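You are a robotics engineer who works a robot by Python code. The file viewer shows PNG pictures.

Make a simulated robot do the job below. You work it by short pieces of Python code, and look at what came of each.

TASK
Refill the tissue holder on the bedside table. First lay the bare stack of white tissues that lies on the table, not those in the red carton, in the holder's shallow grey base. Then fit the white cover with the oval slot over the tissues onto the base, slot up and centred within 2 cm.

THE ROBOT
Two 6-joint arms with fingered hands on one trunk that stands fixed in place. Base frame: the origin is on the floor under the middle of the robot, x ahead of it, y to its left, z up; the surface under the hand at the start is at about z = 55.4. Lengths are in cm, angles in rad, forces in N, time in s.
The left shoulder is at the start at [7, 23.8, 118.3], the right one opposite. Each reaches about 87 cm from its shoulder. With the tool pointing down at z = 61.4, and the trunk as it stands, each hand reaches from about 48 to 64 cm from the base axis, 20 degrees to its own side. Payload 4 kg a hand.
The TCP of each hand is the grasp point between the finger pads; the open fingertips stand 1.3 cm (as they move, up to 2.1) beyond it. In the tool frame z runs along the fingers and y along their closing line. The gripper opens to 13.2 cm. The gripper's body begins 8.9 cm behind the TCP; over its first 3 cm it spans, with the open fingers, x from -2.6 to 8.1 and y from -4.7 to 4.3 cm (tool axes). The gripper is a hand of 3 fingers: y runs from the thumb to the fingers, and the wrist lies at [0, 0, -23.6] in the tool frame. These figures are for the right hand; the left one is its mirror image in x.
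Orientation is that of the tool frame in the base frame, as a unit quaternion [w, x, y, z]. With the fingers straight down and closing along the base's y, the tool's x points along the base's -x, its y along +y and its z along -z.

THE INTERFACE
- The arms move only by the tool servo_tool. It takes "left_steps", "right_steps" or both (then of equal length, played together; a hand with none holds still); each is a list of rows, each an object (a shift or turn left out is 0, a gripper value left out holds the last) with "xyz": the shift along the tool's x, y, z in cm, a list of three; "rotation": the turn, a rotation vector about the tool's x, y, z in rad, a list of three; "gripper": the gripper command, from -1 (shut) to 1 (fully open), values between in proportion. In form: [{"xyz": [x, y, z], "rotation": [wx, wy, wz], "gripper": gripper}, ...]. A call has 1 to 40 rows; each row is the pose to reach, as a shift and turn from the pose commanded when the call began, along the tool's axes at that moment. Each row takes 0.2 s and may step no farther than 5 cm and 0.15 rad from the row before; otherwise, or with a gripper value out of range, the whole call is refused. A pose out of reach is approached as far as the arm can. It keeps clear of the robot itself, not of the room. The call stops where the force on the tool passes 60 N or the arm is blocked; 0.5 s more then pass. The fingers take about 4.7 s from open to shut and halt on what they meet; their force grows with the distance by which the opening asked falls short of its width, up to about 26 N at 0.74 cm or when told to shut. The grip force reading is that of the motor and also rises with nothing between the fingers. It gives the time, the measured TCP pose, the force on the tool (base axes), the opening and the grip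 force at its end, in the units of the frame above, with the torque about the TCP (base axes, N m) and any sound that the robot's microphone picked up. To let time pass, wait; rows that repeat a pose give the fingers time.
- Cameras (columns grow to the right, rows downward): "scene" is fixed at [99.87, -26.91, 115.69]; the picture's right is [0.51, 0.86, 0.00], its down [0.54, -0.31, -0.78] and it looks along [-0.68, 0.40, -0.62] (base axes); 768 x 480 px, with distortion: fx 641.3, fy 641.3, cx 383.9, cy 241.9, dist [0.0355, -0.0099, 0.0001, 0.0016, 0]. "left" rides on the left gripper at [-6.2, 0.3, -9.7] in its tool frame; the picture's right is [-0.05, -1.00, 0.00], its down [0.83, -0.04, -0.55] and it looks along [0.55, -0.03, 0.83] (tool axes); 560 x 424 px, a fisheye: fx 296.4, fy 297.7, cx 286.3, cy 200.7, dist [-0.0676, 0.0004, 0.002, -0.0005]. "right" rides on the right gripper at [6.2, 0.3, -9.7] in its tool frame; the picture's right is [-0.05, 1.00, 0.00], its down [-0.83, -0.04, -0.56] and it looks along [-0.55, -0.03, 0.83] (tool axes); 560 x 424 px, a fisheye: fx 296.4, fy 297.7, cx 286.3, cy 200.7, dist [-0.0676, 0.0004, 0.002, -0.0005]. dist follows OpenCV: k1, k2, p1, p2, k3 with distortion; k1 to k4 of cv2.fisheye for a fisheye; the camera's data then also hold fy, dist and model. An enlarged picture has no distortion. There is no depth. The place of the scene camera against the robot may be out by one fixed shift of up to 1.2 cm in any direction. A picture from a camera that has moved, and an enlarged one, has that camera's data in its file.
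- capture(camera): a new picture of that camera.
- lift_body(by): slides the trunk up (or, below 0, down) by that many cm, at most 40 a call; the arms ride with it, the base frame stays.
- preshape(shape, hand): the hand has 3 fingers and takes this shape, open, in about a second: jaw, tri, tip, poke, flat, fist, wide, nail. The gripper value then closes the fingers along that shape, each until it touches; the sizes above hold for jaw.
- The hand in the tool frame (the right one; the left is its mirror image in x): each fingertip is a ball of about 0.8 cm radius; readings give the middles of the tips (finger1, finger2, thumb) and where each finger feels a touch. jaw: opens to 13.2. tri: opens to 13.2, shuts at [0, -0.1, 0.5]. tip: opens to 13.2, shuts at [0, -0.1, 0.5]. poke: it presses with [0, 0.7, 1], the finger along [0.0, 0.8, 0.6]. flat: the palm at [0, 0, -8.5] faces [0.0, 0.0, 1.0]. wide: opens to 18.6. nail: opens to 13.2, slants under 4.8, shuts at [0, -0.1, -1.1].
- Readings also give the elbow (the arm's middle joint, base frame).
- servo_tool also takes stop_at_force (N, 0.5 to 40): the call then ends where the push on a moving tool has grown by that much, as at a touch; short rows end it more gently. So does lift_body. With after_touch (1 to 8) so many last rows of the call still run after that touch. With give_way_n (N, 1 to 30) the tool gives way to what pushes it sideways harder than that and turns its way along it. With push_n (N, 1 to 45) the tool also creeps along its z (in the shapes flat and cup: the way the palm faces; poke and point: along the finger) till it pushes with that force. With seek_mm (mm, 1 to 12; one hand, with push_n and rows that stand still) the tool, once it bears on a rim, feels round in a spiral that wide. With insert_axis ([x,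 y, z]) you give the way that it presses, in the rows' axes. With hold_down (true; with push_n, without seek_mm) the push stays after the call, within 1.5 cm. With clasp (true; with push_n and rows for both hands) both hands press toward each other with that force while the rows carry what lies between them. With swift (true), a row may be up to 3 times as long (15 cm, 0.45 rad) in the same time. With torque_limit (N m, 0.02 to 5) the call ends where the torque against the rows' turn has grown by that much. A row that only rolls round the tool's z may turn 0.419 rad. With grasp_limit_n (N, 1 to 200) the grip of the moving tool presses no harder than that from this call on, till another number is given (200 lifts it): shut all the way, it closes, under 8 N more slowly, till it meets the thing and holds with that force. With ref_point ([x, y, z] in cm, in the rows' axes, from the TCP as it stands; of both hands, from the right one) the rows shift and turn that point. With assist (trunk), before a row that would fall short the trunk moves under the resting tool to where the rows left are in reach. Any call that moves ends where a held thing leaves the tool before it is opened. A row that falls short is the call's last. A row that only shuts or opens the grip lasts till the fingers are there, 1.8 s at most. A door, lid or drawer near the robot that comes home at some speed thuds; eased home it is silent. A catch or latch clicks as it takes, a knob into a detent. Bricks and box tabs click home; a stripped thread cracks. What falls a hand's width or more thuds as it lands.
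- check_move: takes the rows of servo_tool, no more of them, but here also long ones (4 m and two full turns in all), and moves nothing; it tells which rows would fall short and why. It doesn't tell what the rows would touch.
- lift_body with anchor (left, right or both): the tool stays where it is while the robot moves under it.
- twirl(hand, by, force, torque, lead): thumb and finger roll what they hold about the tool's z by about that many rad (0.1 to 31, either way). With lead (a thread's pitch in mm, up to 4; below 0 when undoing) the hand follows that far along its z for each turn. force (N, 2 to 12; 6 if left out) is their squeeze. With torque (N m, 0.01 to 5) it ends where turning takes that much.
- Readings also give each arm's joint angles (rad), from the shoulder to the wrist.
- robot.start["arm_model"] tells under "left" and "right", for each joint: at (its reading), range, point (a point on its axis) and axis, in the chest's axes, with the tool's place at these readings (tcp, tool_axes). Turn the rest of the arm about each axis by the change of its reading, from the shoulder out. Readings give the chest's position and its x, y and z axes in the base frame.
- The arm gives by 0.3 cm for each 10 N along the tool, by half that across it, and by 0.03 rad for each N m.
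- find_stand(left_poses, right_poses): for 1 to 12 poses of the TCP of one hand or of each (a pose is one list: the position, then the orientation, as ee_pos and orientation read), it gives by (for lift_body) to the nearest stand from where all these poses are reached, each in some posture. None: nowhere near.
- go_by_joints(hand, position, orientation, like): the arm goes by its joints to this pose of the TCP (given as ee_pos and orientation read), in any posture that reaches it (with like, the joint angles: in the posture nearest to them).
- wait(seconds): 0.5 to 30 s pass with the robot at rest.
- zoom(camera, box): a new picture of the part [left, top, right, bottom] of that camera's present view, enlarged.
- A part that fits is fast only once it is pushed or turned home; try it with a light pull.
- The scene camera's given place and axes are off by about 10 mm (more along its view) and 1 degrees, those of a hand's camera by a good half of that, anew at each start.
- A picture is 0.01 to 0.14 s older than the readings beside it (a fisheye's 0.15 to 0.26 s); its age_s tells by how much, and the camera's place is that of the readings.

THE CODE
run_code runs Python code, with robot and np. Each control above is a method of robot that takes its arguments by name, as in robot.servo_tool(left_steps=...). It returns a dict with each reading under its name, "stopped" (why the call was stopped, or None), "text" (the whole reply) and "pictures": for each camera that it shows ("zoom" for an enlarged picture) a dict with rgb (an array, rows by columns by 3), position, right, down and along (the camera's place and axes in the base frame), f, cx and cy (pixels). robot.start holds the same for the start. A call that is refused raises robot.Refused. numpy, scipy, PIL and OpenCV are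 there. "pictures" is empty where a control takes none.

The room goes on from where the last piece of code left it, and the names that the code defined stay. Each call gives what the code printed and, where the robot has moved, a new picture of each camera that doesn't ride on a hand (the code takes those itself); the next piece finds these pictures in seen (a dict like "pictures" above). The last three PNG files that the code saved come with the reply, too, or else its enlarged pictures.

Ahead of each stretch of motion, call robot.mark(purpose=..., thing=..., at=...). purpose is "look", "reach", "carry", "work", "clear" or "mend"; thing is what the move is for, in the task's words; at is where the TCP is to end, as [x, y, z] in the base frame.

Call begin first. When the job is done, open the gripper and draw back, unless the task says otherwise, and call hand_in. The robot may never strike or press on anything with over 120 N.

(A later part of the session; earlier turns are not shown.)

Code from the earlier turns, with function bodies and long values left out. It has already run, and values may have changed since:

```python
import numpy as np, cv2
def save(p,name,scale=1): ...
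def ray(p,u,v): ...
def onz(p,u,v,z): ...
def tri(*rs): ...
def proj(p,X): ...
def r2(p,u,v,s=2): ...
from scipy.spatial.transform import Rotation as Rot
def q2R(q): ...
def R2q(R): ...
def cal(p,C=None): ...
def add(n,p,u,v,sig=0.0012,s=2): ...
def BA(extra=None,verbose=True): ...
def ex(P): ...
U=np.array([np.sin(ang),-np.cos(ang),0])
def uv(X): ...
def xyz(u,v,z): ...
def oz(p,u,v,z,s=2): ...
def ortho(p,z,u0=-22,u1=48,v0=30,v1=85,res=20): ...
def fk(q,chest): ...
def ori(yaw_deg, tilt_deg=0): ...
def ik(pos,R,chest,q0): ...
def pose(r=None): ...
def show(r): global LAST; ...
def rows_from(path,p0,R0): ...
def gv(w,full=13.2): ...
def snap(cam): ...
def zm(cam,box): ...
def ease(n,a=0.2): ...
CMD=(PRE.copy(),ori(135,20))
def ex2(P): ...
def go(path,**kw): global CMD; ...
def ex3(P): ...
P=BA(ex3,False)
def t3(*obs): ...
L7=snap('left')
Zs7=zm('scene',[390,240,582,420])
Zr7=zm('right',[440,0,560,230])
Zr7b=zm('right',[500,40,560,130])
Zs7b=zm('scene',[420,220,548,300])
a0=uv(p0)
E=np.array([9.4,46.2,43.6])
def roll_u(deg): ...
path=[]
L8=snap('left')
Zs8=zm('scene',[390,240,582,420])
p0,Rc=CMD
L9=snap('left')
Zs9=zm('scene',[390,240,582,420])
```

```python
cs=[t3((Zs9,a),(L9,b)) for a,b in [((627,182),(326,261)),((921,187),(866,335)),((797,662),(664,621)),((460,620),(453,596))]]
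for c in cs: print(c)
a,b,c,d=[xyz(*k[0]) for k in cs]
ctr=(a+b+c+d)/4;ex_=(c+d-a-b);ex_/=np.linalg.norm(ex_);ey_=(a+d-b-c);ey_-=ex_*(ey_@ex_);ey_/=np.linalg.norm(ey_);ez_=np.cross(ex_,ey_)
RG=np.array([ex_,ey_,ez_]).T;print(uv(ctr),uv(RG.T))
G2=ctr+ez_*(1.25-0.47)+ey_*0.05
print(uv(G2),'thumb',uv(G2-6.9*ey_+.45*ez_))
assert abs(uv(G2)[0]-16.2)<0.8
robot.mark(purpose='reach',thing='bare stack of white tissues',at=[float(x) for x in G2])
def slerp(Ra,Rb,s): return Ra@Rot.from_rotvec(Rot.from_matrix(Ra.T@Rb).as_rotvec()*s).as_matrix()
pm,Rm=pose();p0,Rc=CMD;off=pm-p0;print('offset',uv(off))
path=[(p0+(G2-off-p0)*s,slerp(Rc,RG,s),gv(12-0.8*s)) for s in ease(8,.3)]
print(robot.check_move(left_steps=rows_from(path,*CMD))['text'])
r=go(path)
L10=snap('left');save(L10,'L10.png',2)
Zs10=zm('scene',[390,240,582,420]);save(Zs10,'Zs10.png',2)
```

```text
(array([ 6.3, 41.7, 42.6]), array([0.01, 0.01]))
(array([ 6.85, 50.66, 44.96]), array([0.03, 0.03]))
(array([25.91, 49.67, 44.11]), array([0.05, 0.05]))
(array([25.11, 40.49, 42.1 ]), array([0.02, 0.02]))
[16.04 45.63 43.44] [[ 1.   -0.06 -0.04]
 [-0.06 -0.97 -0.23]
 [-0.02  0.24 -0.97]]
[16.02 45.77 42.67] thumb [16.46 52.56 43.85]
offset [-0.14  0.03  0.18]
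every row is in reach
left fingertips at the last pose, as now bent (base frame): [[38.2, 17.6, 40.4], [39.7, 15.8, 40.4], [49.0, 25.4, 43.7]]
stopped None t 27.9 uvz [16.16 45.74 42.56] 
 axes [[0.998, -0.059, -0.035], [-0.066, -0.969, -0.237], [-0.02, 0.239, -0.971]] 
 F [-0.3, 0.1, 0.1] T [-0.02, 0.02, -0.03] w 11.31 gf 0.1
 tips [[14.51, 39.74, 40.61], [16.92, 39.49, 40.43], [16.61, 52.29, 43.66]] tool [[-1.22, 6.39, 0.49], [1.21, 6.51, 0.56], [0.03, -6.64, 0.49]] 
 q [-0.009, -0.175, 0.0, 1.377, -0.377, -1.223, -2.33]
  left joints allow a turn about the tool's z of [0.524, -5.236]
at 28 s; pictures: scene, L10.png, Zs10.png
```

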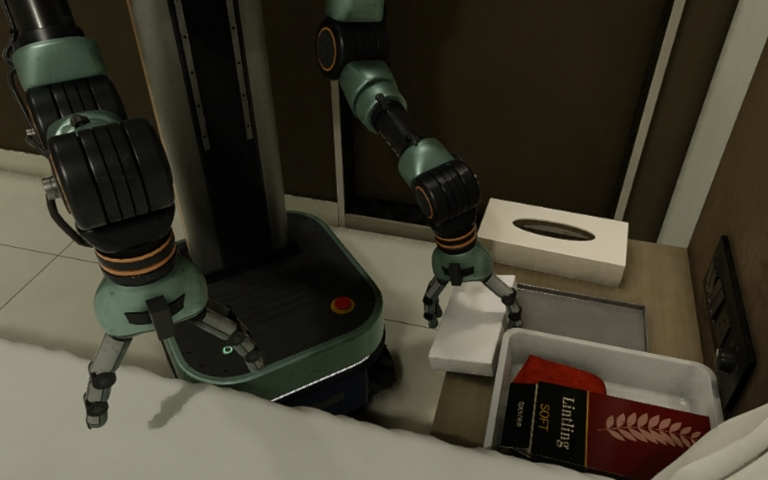

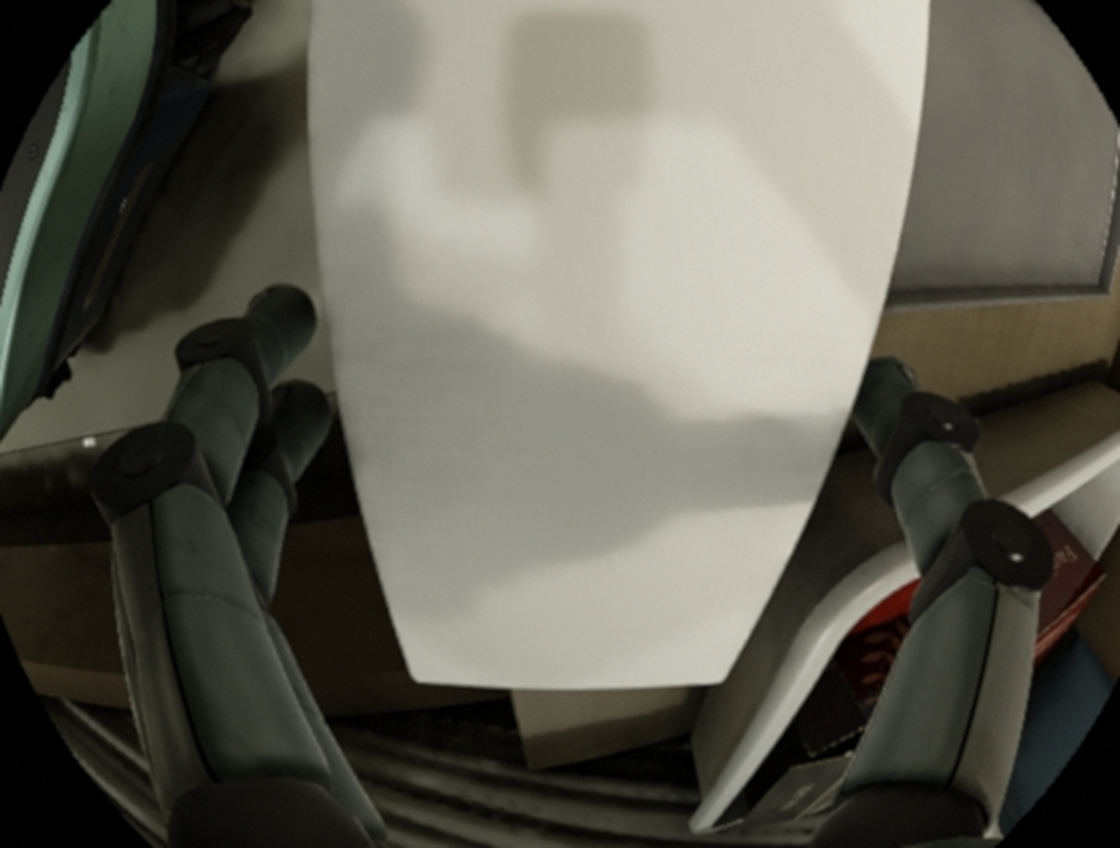

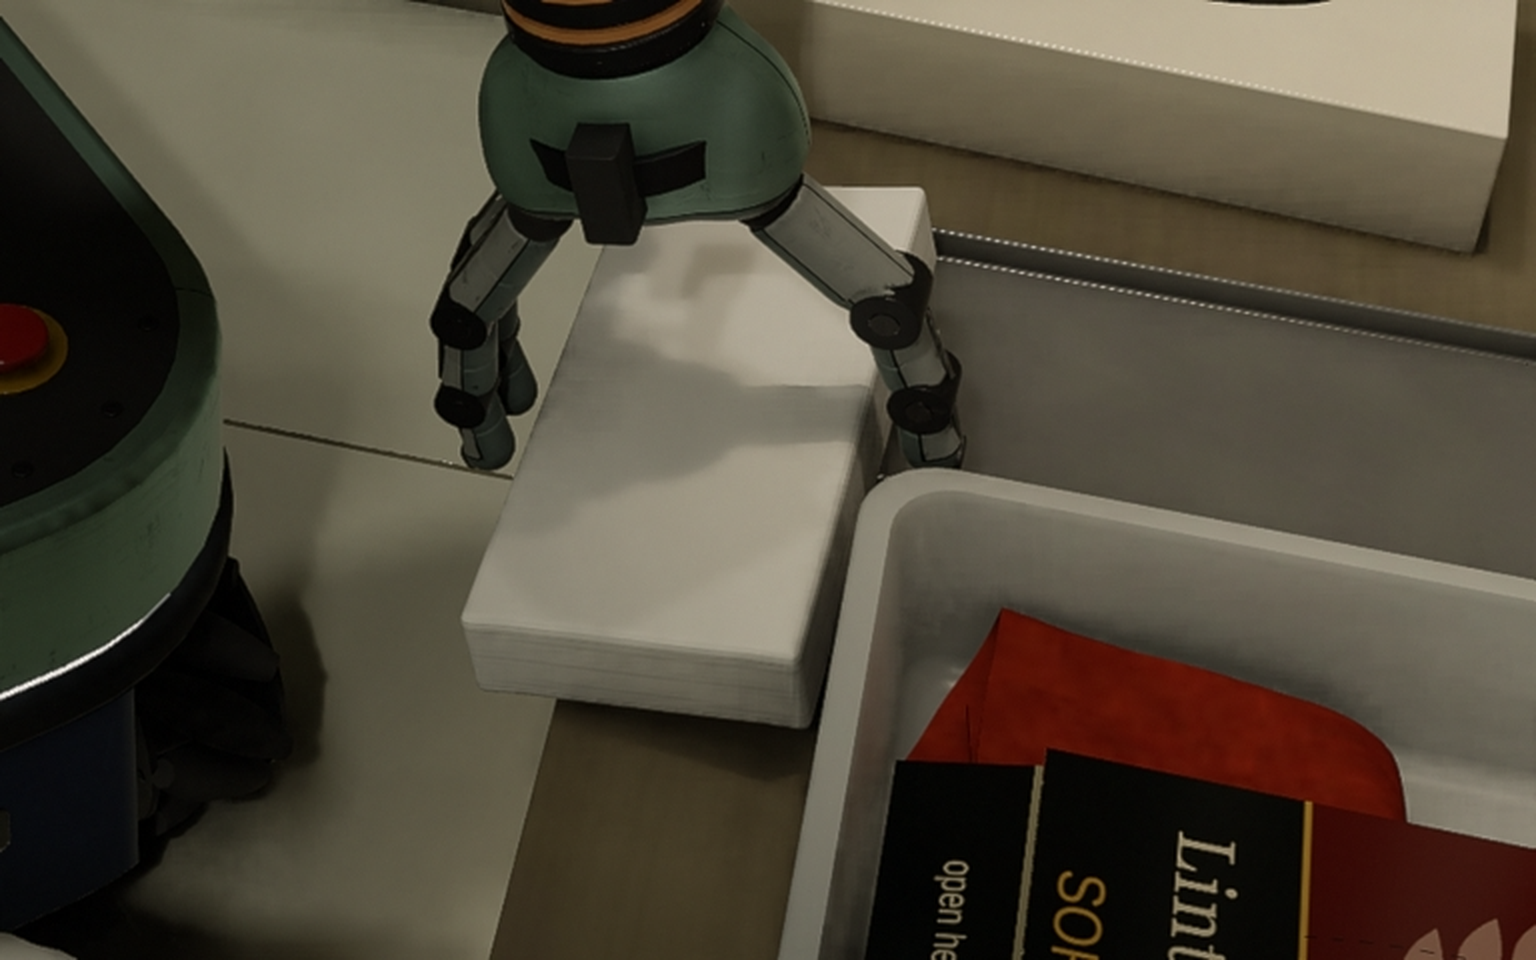

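```python
p0,Rc=CMD
r=go([(p0,Rc,gv(7.3))]*3,grasp_limit_n=9)
assert r['left_gripper_force']>4 and r['left_width']>7
robot.mark(purpose='carry',thing='bare stack of white tissues',at=[float(x) for x in xyz(10.0,60,42.6)])
E=xyz(14.5,44.9,47.0)
r=go([(p0+(E-p0)*np.array(s)+xyz(0,-.3,0)*np.sin(np.pi*s),slerp(Rc,ori(133,0),0.6*s**2),None) for s in ease(7,.3)])
L11=snap('left');save(L11,'L11.png',2)
Zs11=zm('scene',[390,240,582,420]);save(Zs11,'Zs11.png',2)
```

```text
stopped None t 30.0 uvz [16.14 45.76 42.56] 
 axes [[0.998, -0.058, -0.033], [-0.064, -0.969, -0.238], [-0.018, 0.239, -0.971]] 
 F [-0.1, -0.2, 0.8] T [0.0, -0.01, 0.03] w 7.95 gf 9.3
 tips [[14.63, 41.47, 40.99], [17.1, 41.32, 40.84], [16.48, 50.76, 43.35]] tool [[-1.2, 4.63, 0.52], [1.27, 4.65, 0.59], [0.03, -5.05, 0.42]] 
 q [-0.01, -0.173, 0.0, 1.379, -0.375, -1.222, -2.33]
  left_mean force [0.1, -0.03, 0.28]
  right_mean force [-0.03, 0.02, 0.1]
  left joints allow a turn about the tool's z of [0.524, -5.236]
stopped None t 30.6 uvz [16.11 45.71 42.7 ] 
 axes [[0.998, -0.058, -0.033], [-0.064, -0.969, -0.238], [-0.018, 0.239, -0.971]] 
 F [-0.3, -0.7, -0.2] T [-0.04, 0.01, -0.02] w 7.92 gf 8.5
 tips [[14.61, 41.56, 41.13], [16.97, 41.2, 40.88], [16.46, 50.71, 43.49]] tool [[-1.21, 4.5, 0.56], [1.17, 4.75, 0.67], [0.03, -5.05, 0.42]] 
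 q [-0.016, -0.176, 0.0, 1.389, -0.377, -1.229, -2.334]
  left hand out of reach, approached as far as the arm can row 2 (row 2: the arm would meet the robot's body; short by 0.7 cm and 0.0 rad)
  left joints allow a turn about the tool's z of [0.524, -5.236]
at 31 s; pictures: scene, L11.png, Zs11.png
```

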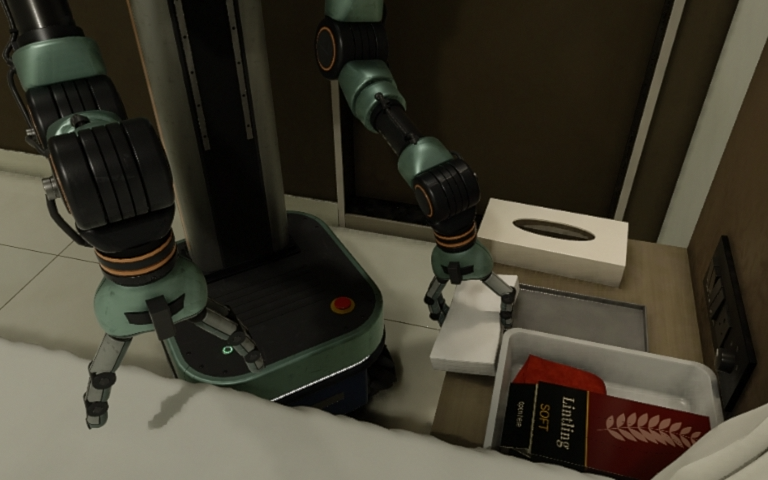

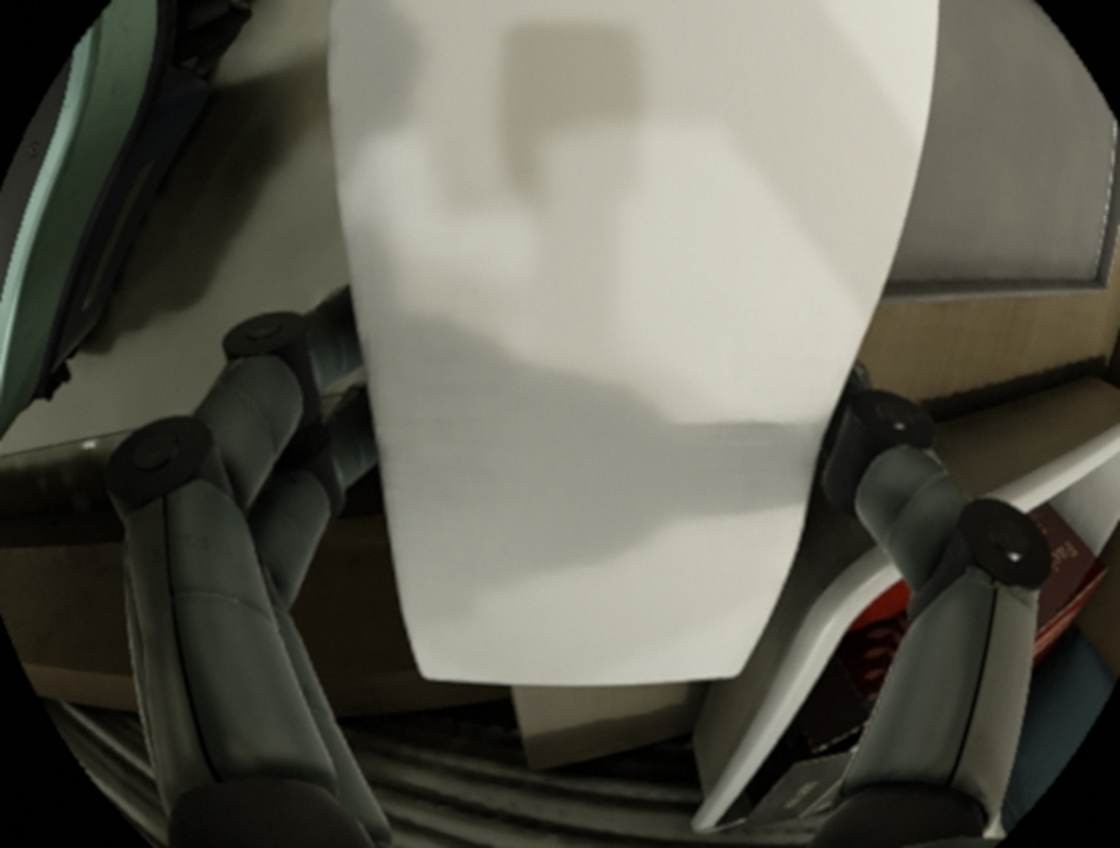

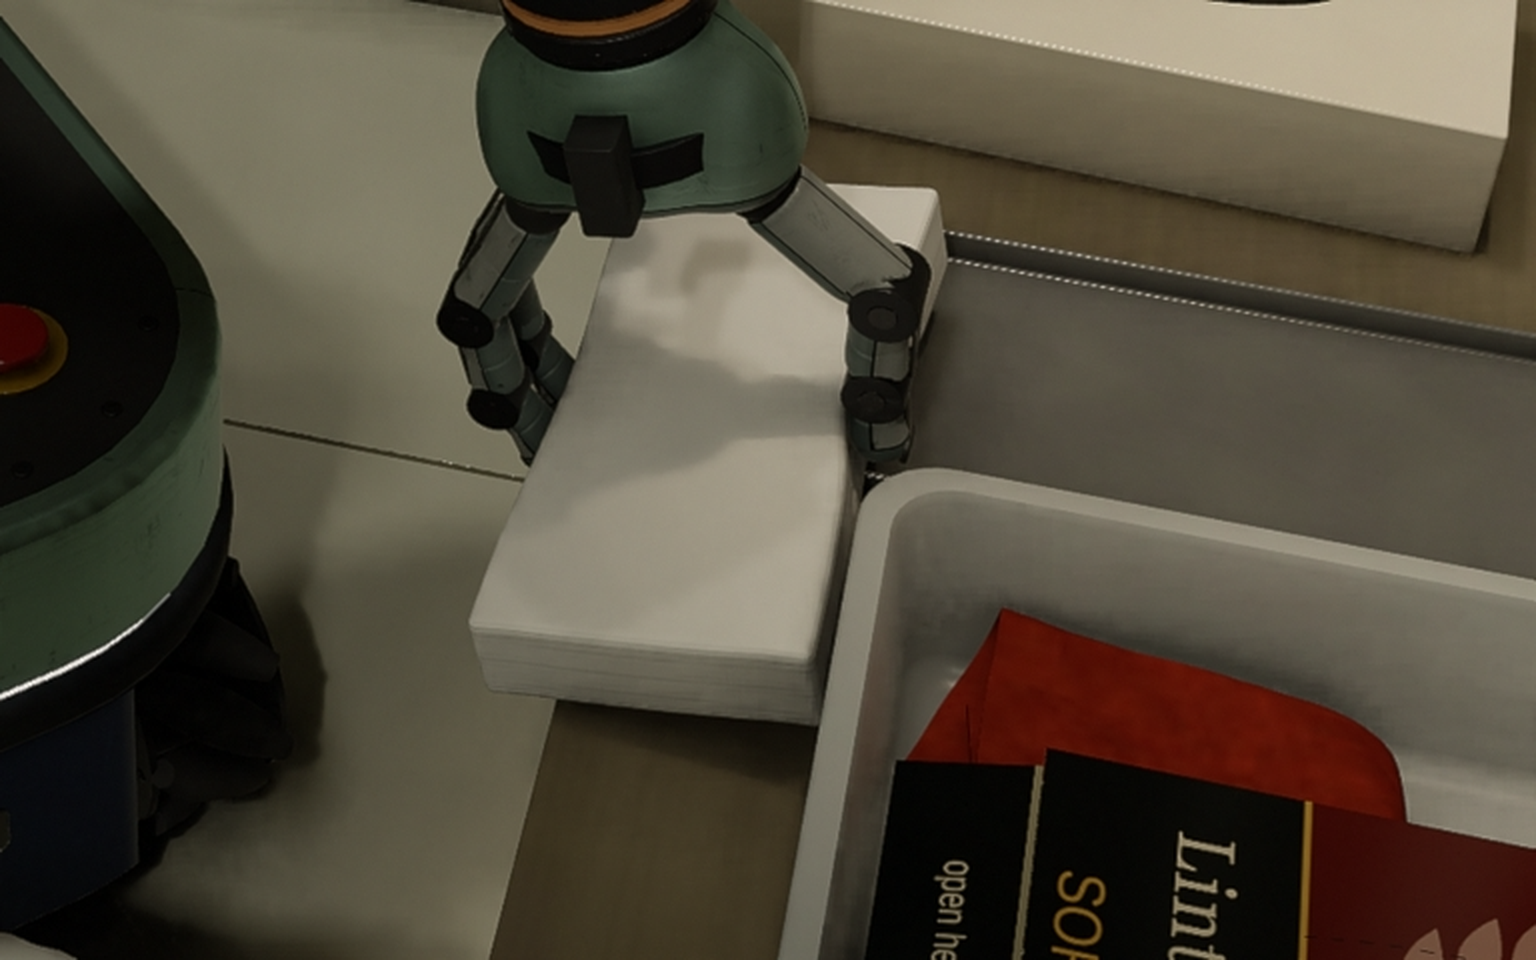

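```python
CMD=pose()
def go(path,check=True,**kw):
    global CMD
    rows=rows_from(path,*CMD)
    if check:
        t=robot.check_move(left_steps=rows)['text']
        assert t.startswith('every row is in reach'),t
    r=robot.servo_tool(left_steps=rows,**kw);show(r)
    ok=r['stopped'] is None and not any('out of reach' in k for k in r)
    CMD=(path[-1][0].copy(),path[-1][1].copy()) if ok else pose(r)
    return r
p0,Rc=CMD
E=xyz(12.5,45.3,48.5)
r=go([(p0+(E-p0)*s+xyz(0,-.2,0)*np.sin(np.pi*s),slerp(Rc,ori(133,0),s),None) for s in ease(8,.3)])
L11=snap('left');save(L11,'L11.png',2)
Zs11=zm('scene',[390,220,582,400]);save(Zs11,'Zs11.png',2)
```

```text
stopped None t 32.5 uvz [12.35 45.29 48.58] 
 axes [[0.999, -0.037, -0.004], [-0.037, -0.999, 0.002], [-0.004, -0.001, -1.0]] 
 F [1.1, 0.0, -0.1] T [-0.01, 0.02, -0.03] w 7.91 gf 9.4
 tips [[10.97, 40.84, 48.03], [13.34, 40.5, 47.91], [12.57, 50.33, 48.15]] tool [[-1.21, 4.5, 0.56], [1.17, 4.75, 0.67], [0.03, -5.05, 0.42]] 
 q [-0.03, -0.019, 0.0, 1.639, -0.021, -1.607, -2.395]
  left joints allow a turn about the tool's z of [0.524, -5.411]
at 33 s; pictures: scene, L11.png, Zs11.png
```

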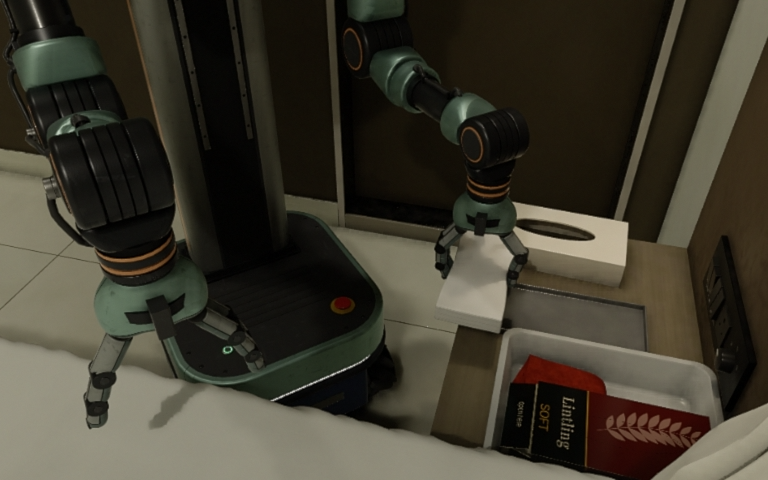

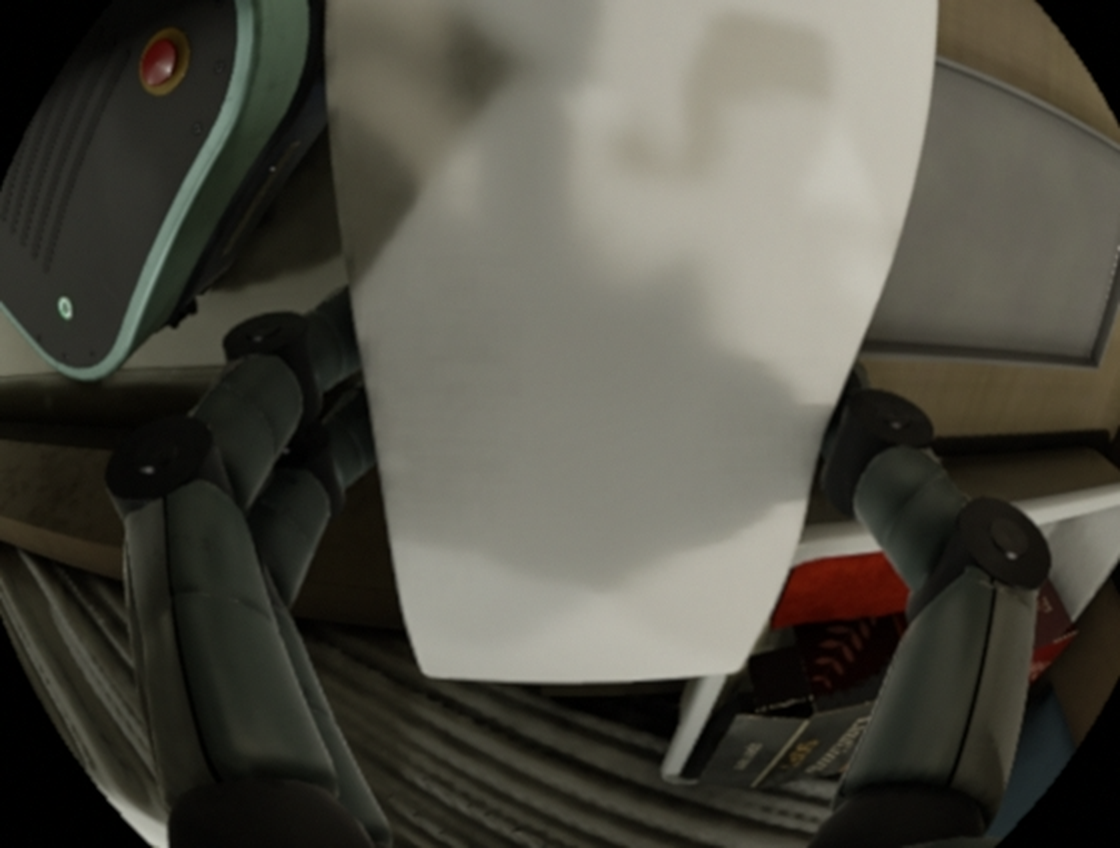

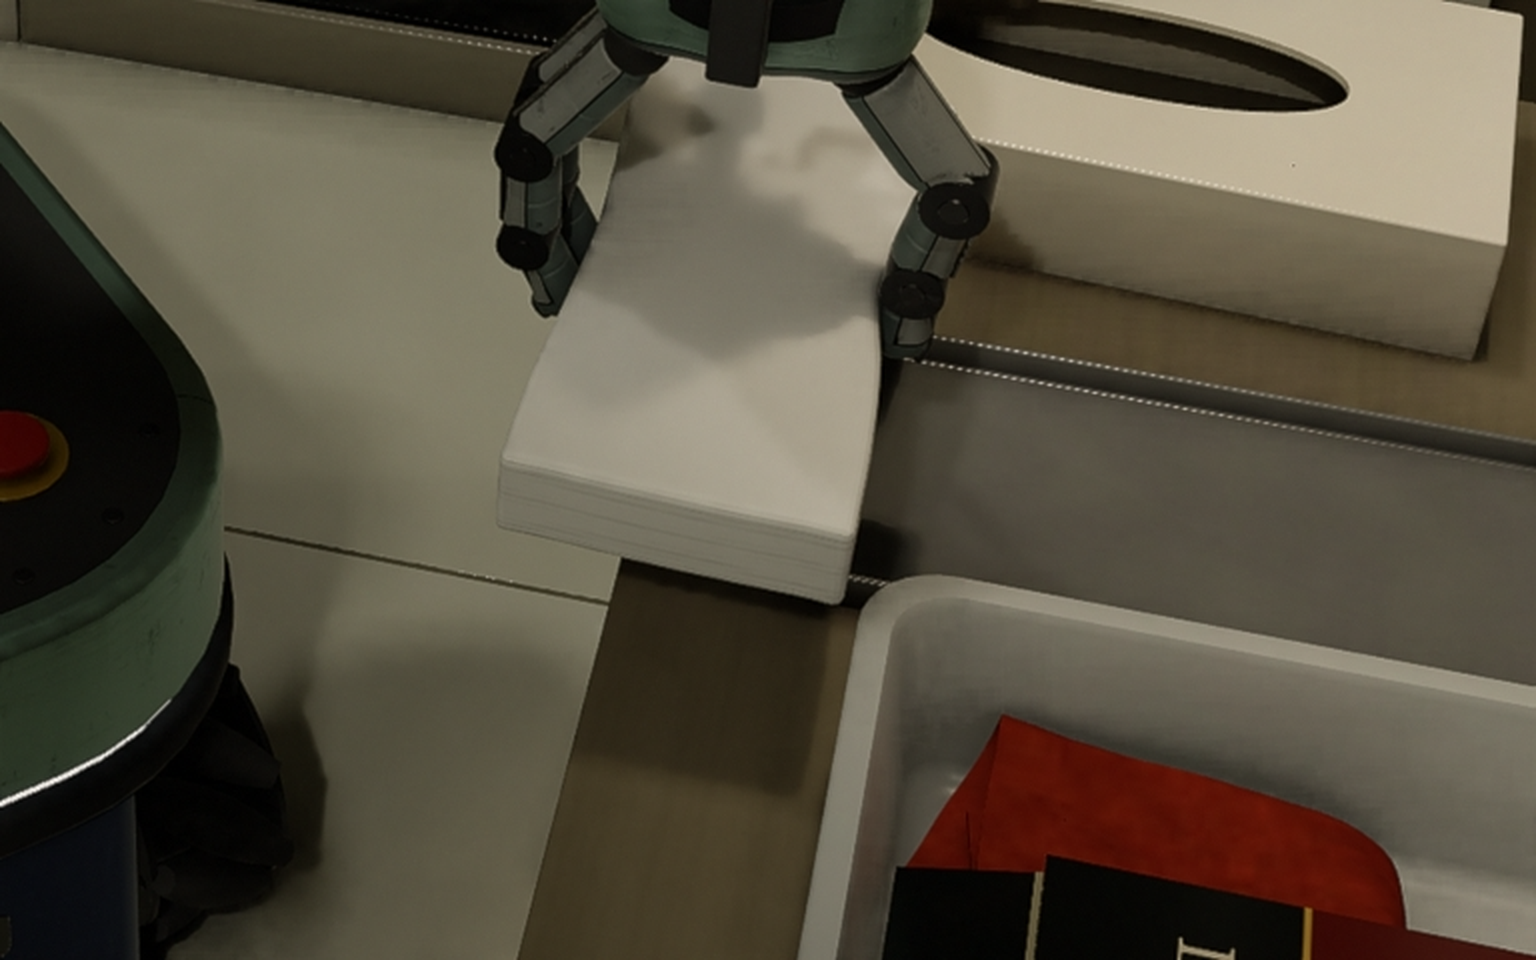

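```python
p,R=pose()
Dt=R.T@(xyz(*t3((Zs11,(500,461)),(L11,(424,676)))[0])-p);Ct=R.T@(xyz(*t3((Zs11,(856,538)),(L11,(741,672)))[0])-p)
print(Dt,Ct)
yo=(Dt[1]+Ct[1])/2*.7+(-0.2)*.3;xo=(Dt[0]+Ct[0])/2-9.5;print(xo,yo)
BC=np.mean([uv(P[n]) for n in ('bFL','bFR','bNL','bNR')],0);print('base',BC)
RP=ori(225.2,0)
PL=xyz(BC[0],BC[1],45.0)-RP@np.array([xo,yo,0]);print(uv(PL))
robot.mark(purpose='carry',thing='bare stack of white tissues',at=[float(PL[0]),float(PL[1]),42.7])
p0,Rc=CMD
def sm(t): t=np.clip(t,0,1);return t*t*(3-2*t)
path=[];N=24
for t in np.arange(1,N+1)/N:
    s=sm(t/0.85);p=p0+(PL-p0)*s
    p[2]=p0[2]+1.2*sm(t/0.18)+(PL[2]-p0[2]-1.2)*sm((t-.5)/.5)
    path.append((p,ori(133+92.2*sm(t/0.75),0),None))
r=go(path)
L12=snap('left');save(L12,'L12.png',2)
Zs12=zm('scene',[460,220,700,370]);save(Zs12,'Zs12.png',2)
Zl12=zm('left',[130,0,430,200]);save(Zl12,'Zl12.png',2)
```

```text
[ 9.82  4.38 -0.84] [ 9.63 -5.3  -0.72]
0.22811555816536 -0.3805599296659489
base [ 9.84 60.02 41.27]
[10.22 59.79 45.  ]
stopped None t 37.5 uvz [10.13 59.79 45.  ] 
 axes [[-0.001, 1.0, -0.005], [1.0, 0.0, -0.004], [-0.004, -0.005, -1.0]] 
 F [0.2, 0.1, -0.1] T [0.02, 0.01, -0.01] w 7.91 gf 9.6
 tips [[14.63, 58.58, 44.43], [14.88, 60.95, 44.3], [5.08, 59.81, 44.6]] tool [[-1.21, 4.5, 0.56], [1.17, 4.75, 0.67], [0.03, -5.05, 0.42]] 
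 q [0.302, 0.23, 0.0, 1.077, 0.223, -1.393, -0.894]
  left joints allow a turn about the tool's z of [2.094, -3.84]
at 38 s; pictures: scene, L12.png, Zs12.png, Zl12.png
```

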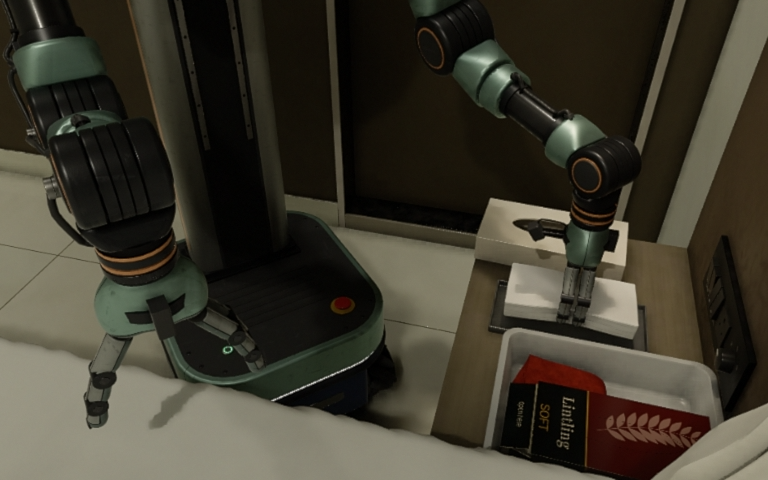

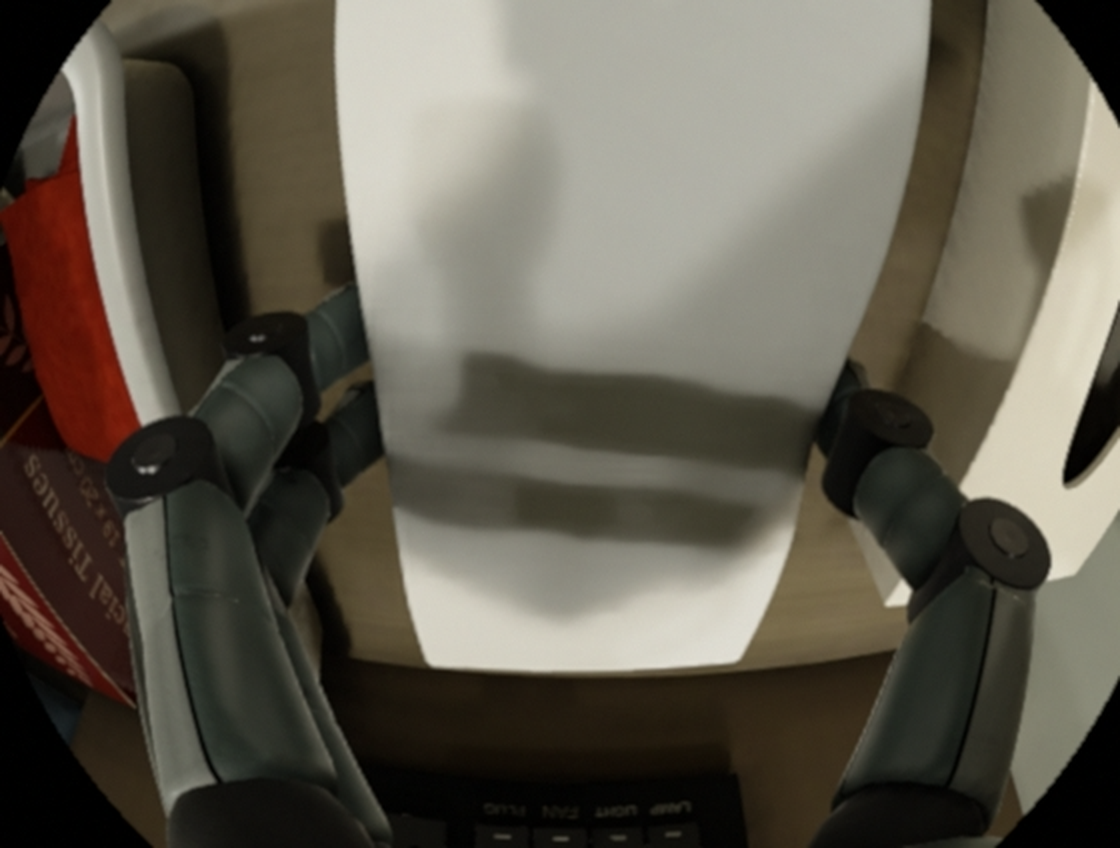

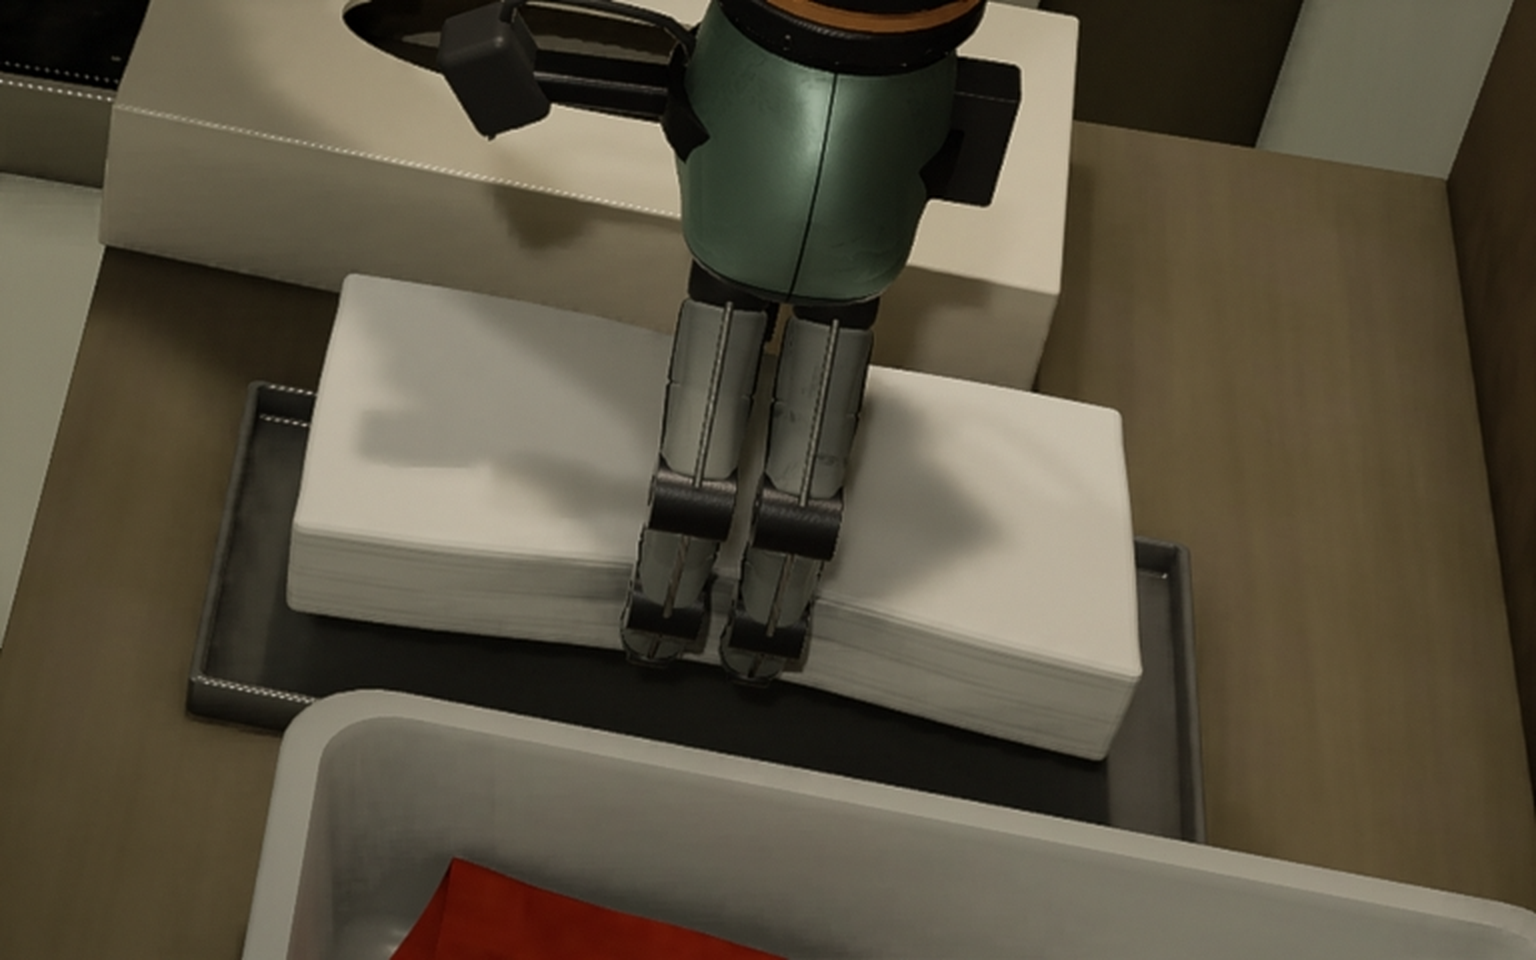

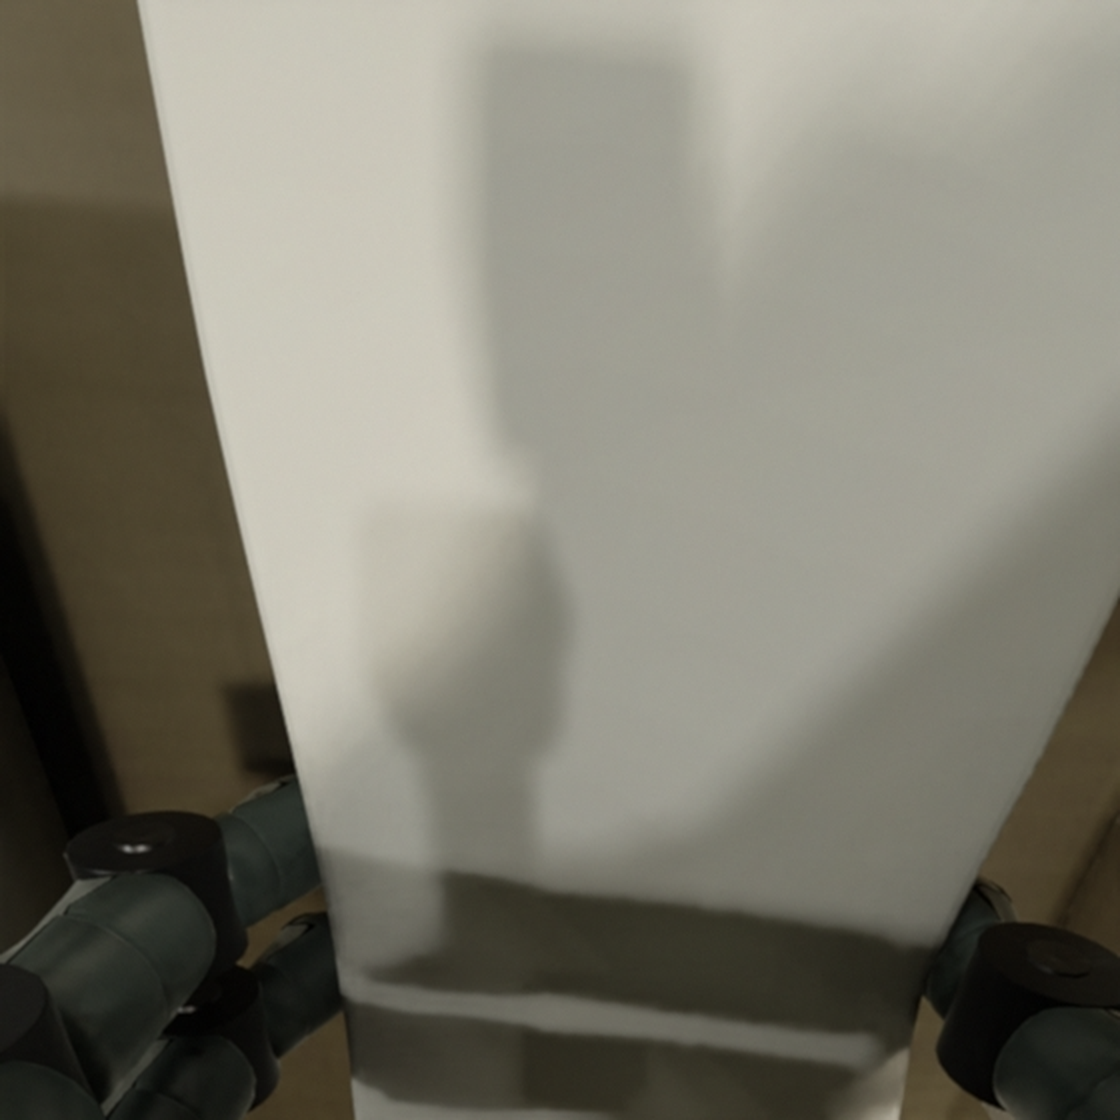

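```python
d_=t3((Zs12,(1143,675)),(L12,(428,665)));c_=t3((Zs12,(1121,410)),(L12,(741,661)));print(d_,c_)
print('near',oz(Zs12,343,272,45.6),oz(Zs12,293,527,45.6))
print('base',oz(Zs12,251,381,41.27),oz(Zs12,1190,545,41.27),oz(Zs12,189,681,41.27))
um=(d_[0][0]+c_[0][0])/2;assert abs(um-9.75)<.4
p0,Rc=CMD
E=p0+xyz(0.08,0,42.85-p0[2])
r=go([(p0+(E-p0)*s,Rc,None) for s in ease(5,.3)],stop_at_force=4)
Zs13=zm('scene',[460,220,700,370]);save(Zs13,'Zs13.png',2)
if pose()[0][2]<43.2:
    robot.mark(purpose='clear',thing='bare stack of white tissues',at=[float(x) for x in xyz(9,59.5,50)])
    r=go([(CMD[0],CMD[1],gv(11.0))]*2)
    L14=snap('left');save(L14,'L14.png',2)
    Zs14=zm('scene',[460,220,700,370]);save(Zs14,'Zs14.png',2)
```

```text
(array([14.26, 69.33, 45.69]), array([0.13, 0.13])) (array([ 4.78, 69.13, 45.57]), array([0.13, 0.13]))
near [ 4.5 50.  45.6] [14.37 49.97 45.6 ]
base [ 4.36 48.1  41.27] [ 4.16 71.87 41.27] [15.81 48.13 41.27]
stopped None t 39.0 uvz [10.07 59.75 42.88] 
 axes [[-0.001, 1.0, -0.005], [1.0, 0.0, -0.004], [-0.004, -0.005, -1.0]] 
 F [0.4, 0.3, -0.5] T [0.01, 0.01, 0.02] w 7.91 gf 9.2
 tips [[14.57, 58.54, 42.31], [14.82, 60.92, 42.18], [5.02, 59.78, 42.48]] tool [[-1.21, 4.5, 0.56], [1.17, 4.75, 0.67], [0.03, -5.05, 0.42]] 
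 q [0.333, 0.216, 0.0, 0.965, 0.211, -1.312, -0.909]
  left joints allow a turn about the tool's z of [2.094, -3.84]
stopped None t 40.4 uvz [10.06 59.77 42.91] 
 axes [[-0.001, 1.0, -0.005], [1.0, 0.0, -0.004], [-0.004, -0.005, -1.0]] 
 F [0.6, 0.2, -0.8] T [0.01, 0.02, 0.01] w 10.96 gf 0.1
 tips [[16.31, 58.51, 42.36], [16.34, 60.94, 42.37], [3.51, 59.9, 42.46]] tool [[-1.26, 6.25, 0.53], [1.17, 6.28, 0.51], [0.13, -6.55, 0.48]] 
 q [0.333, 0.216, 0.0, 0.965, 0.211, -1.314, -0.909]
  left_mean force [-0.09, -0.12, -0.2]
  right_mean force [-0.11, 0.24, 0.06]
  left joints allow a turn about the tool's z of [2.094, -3.84]
at 40 s; pictures: scene, Zs13.png, L14.png, Zs14.png
```

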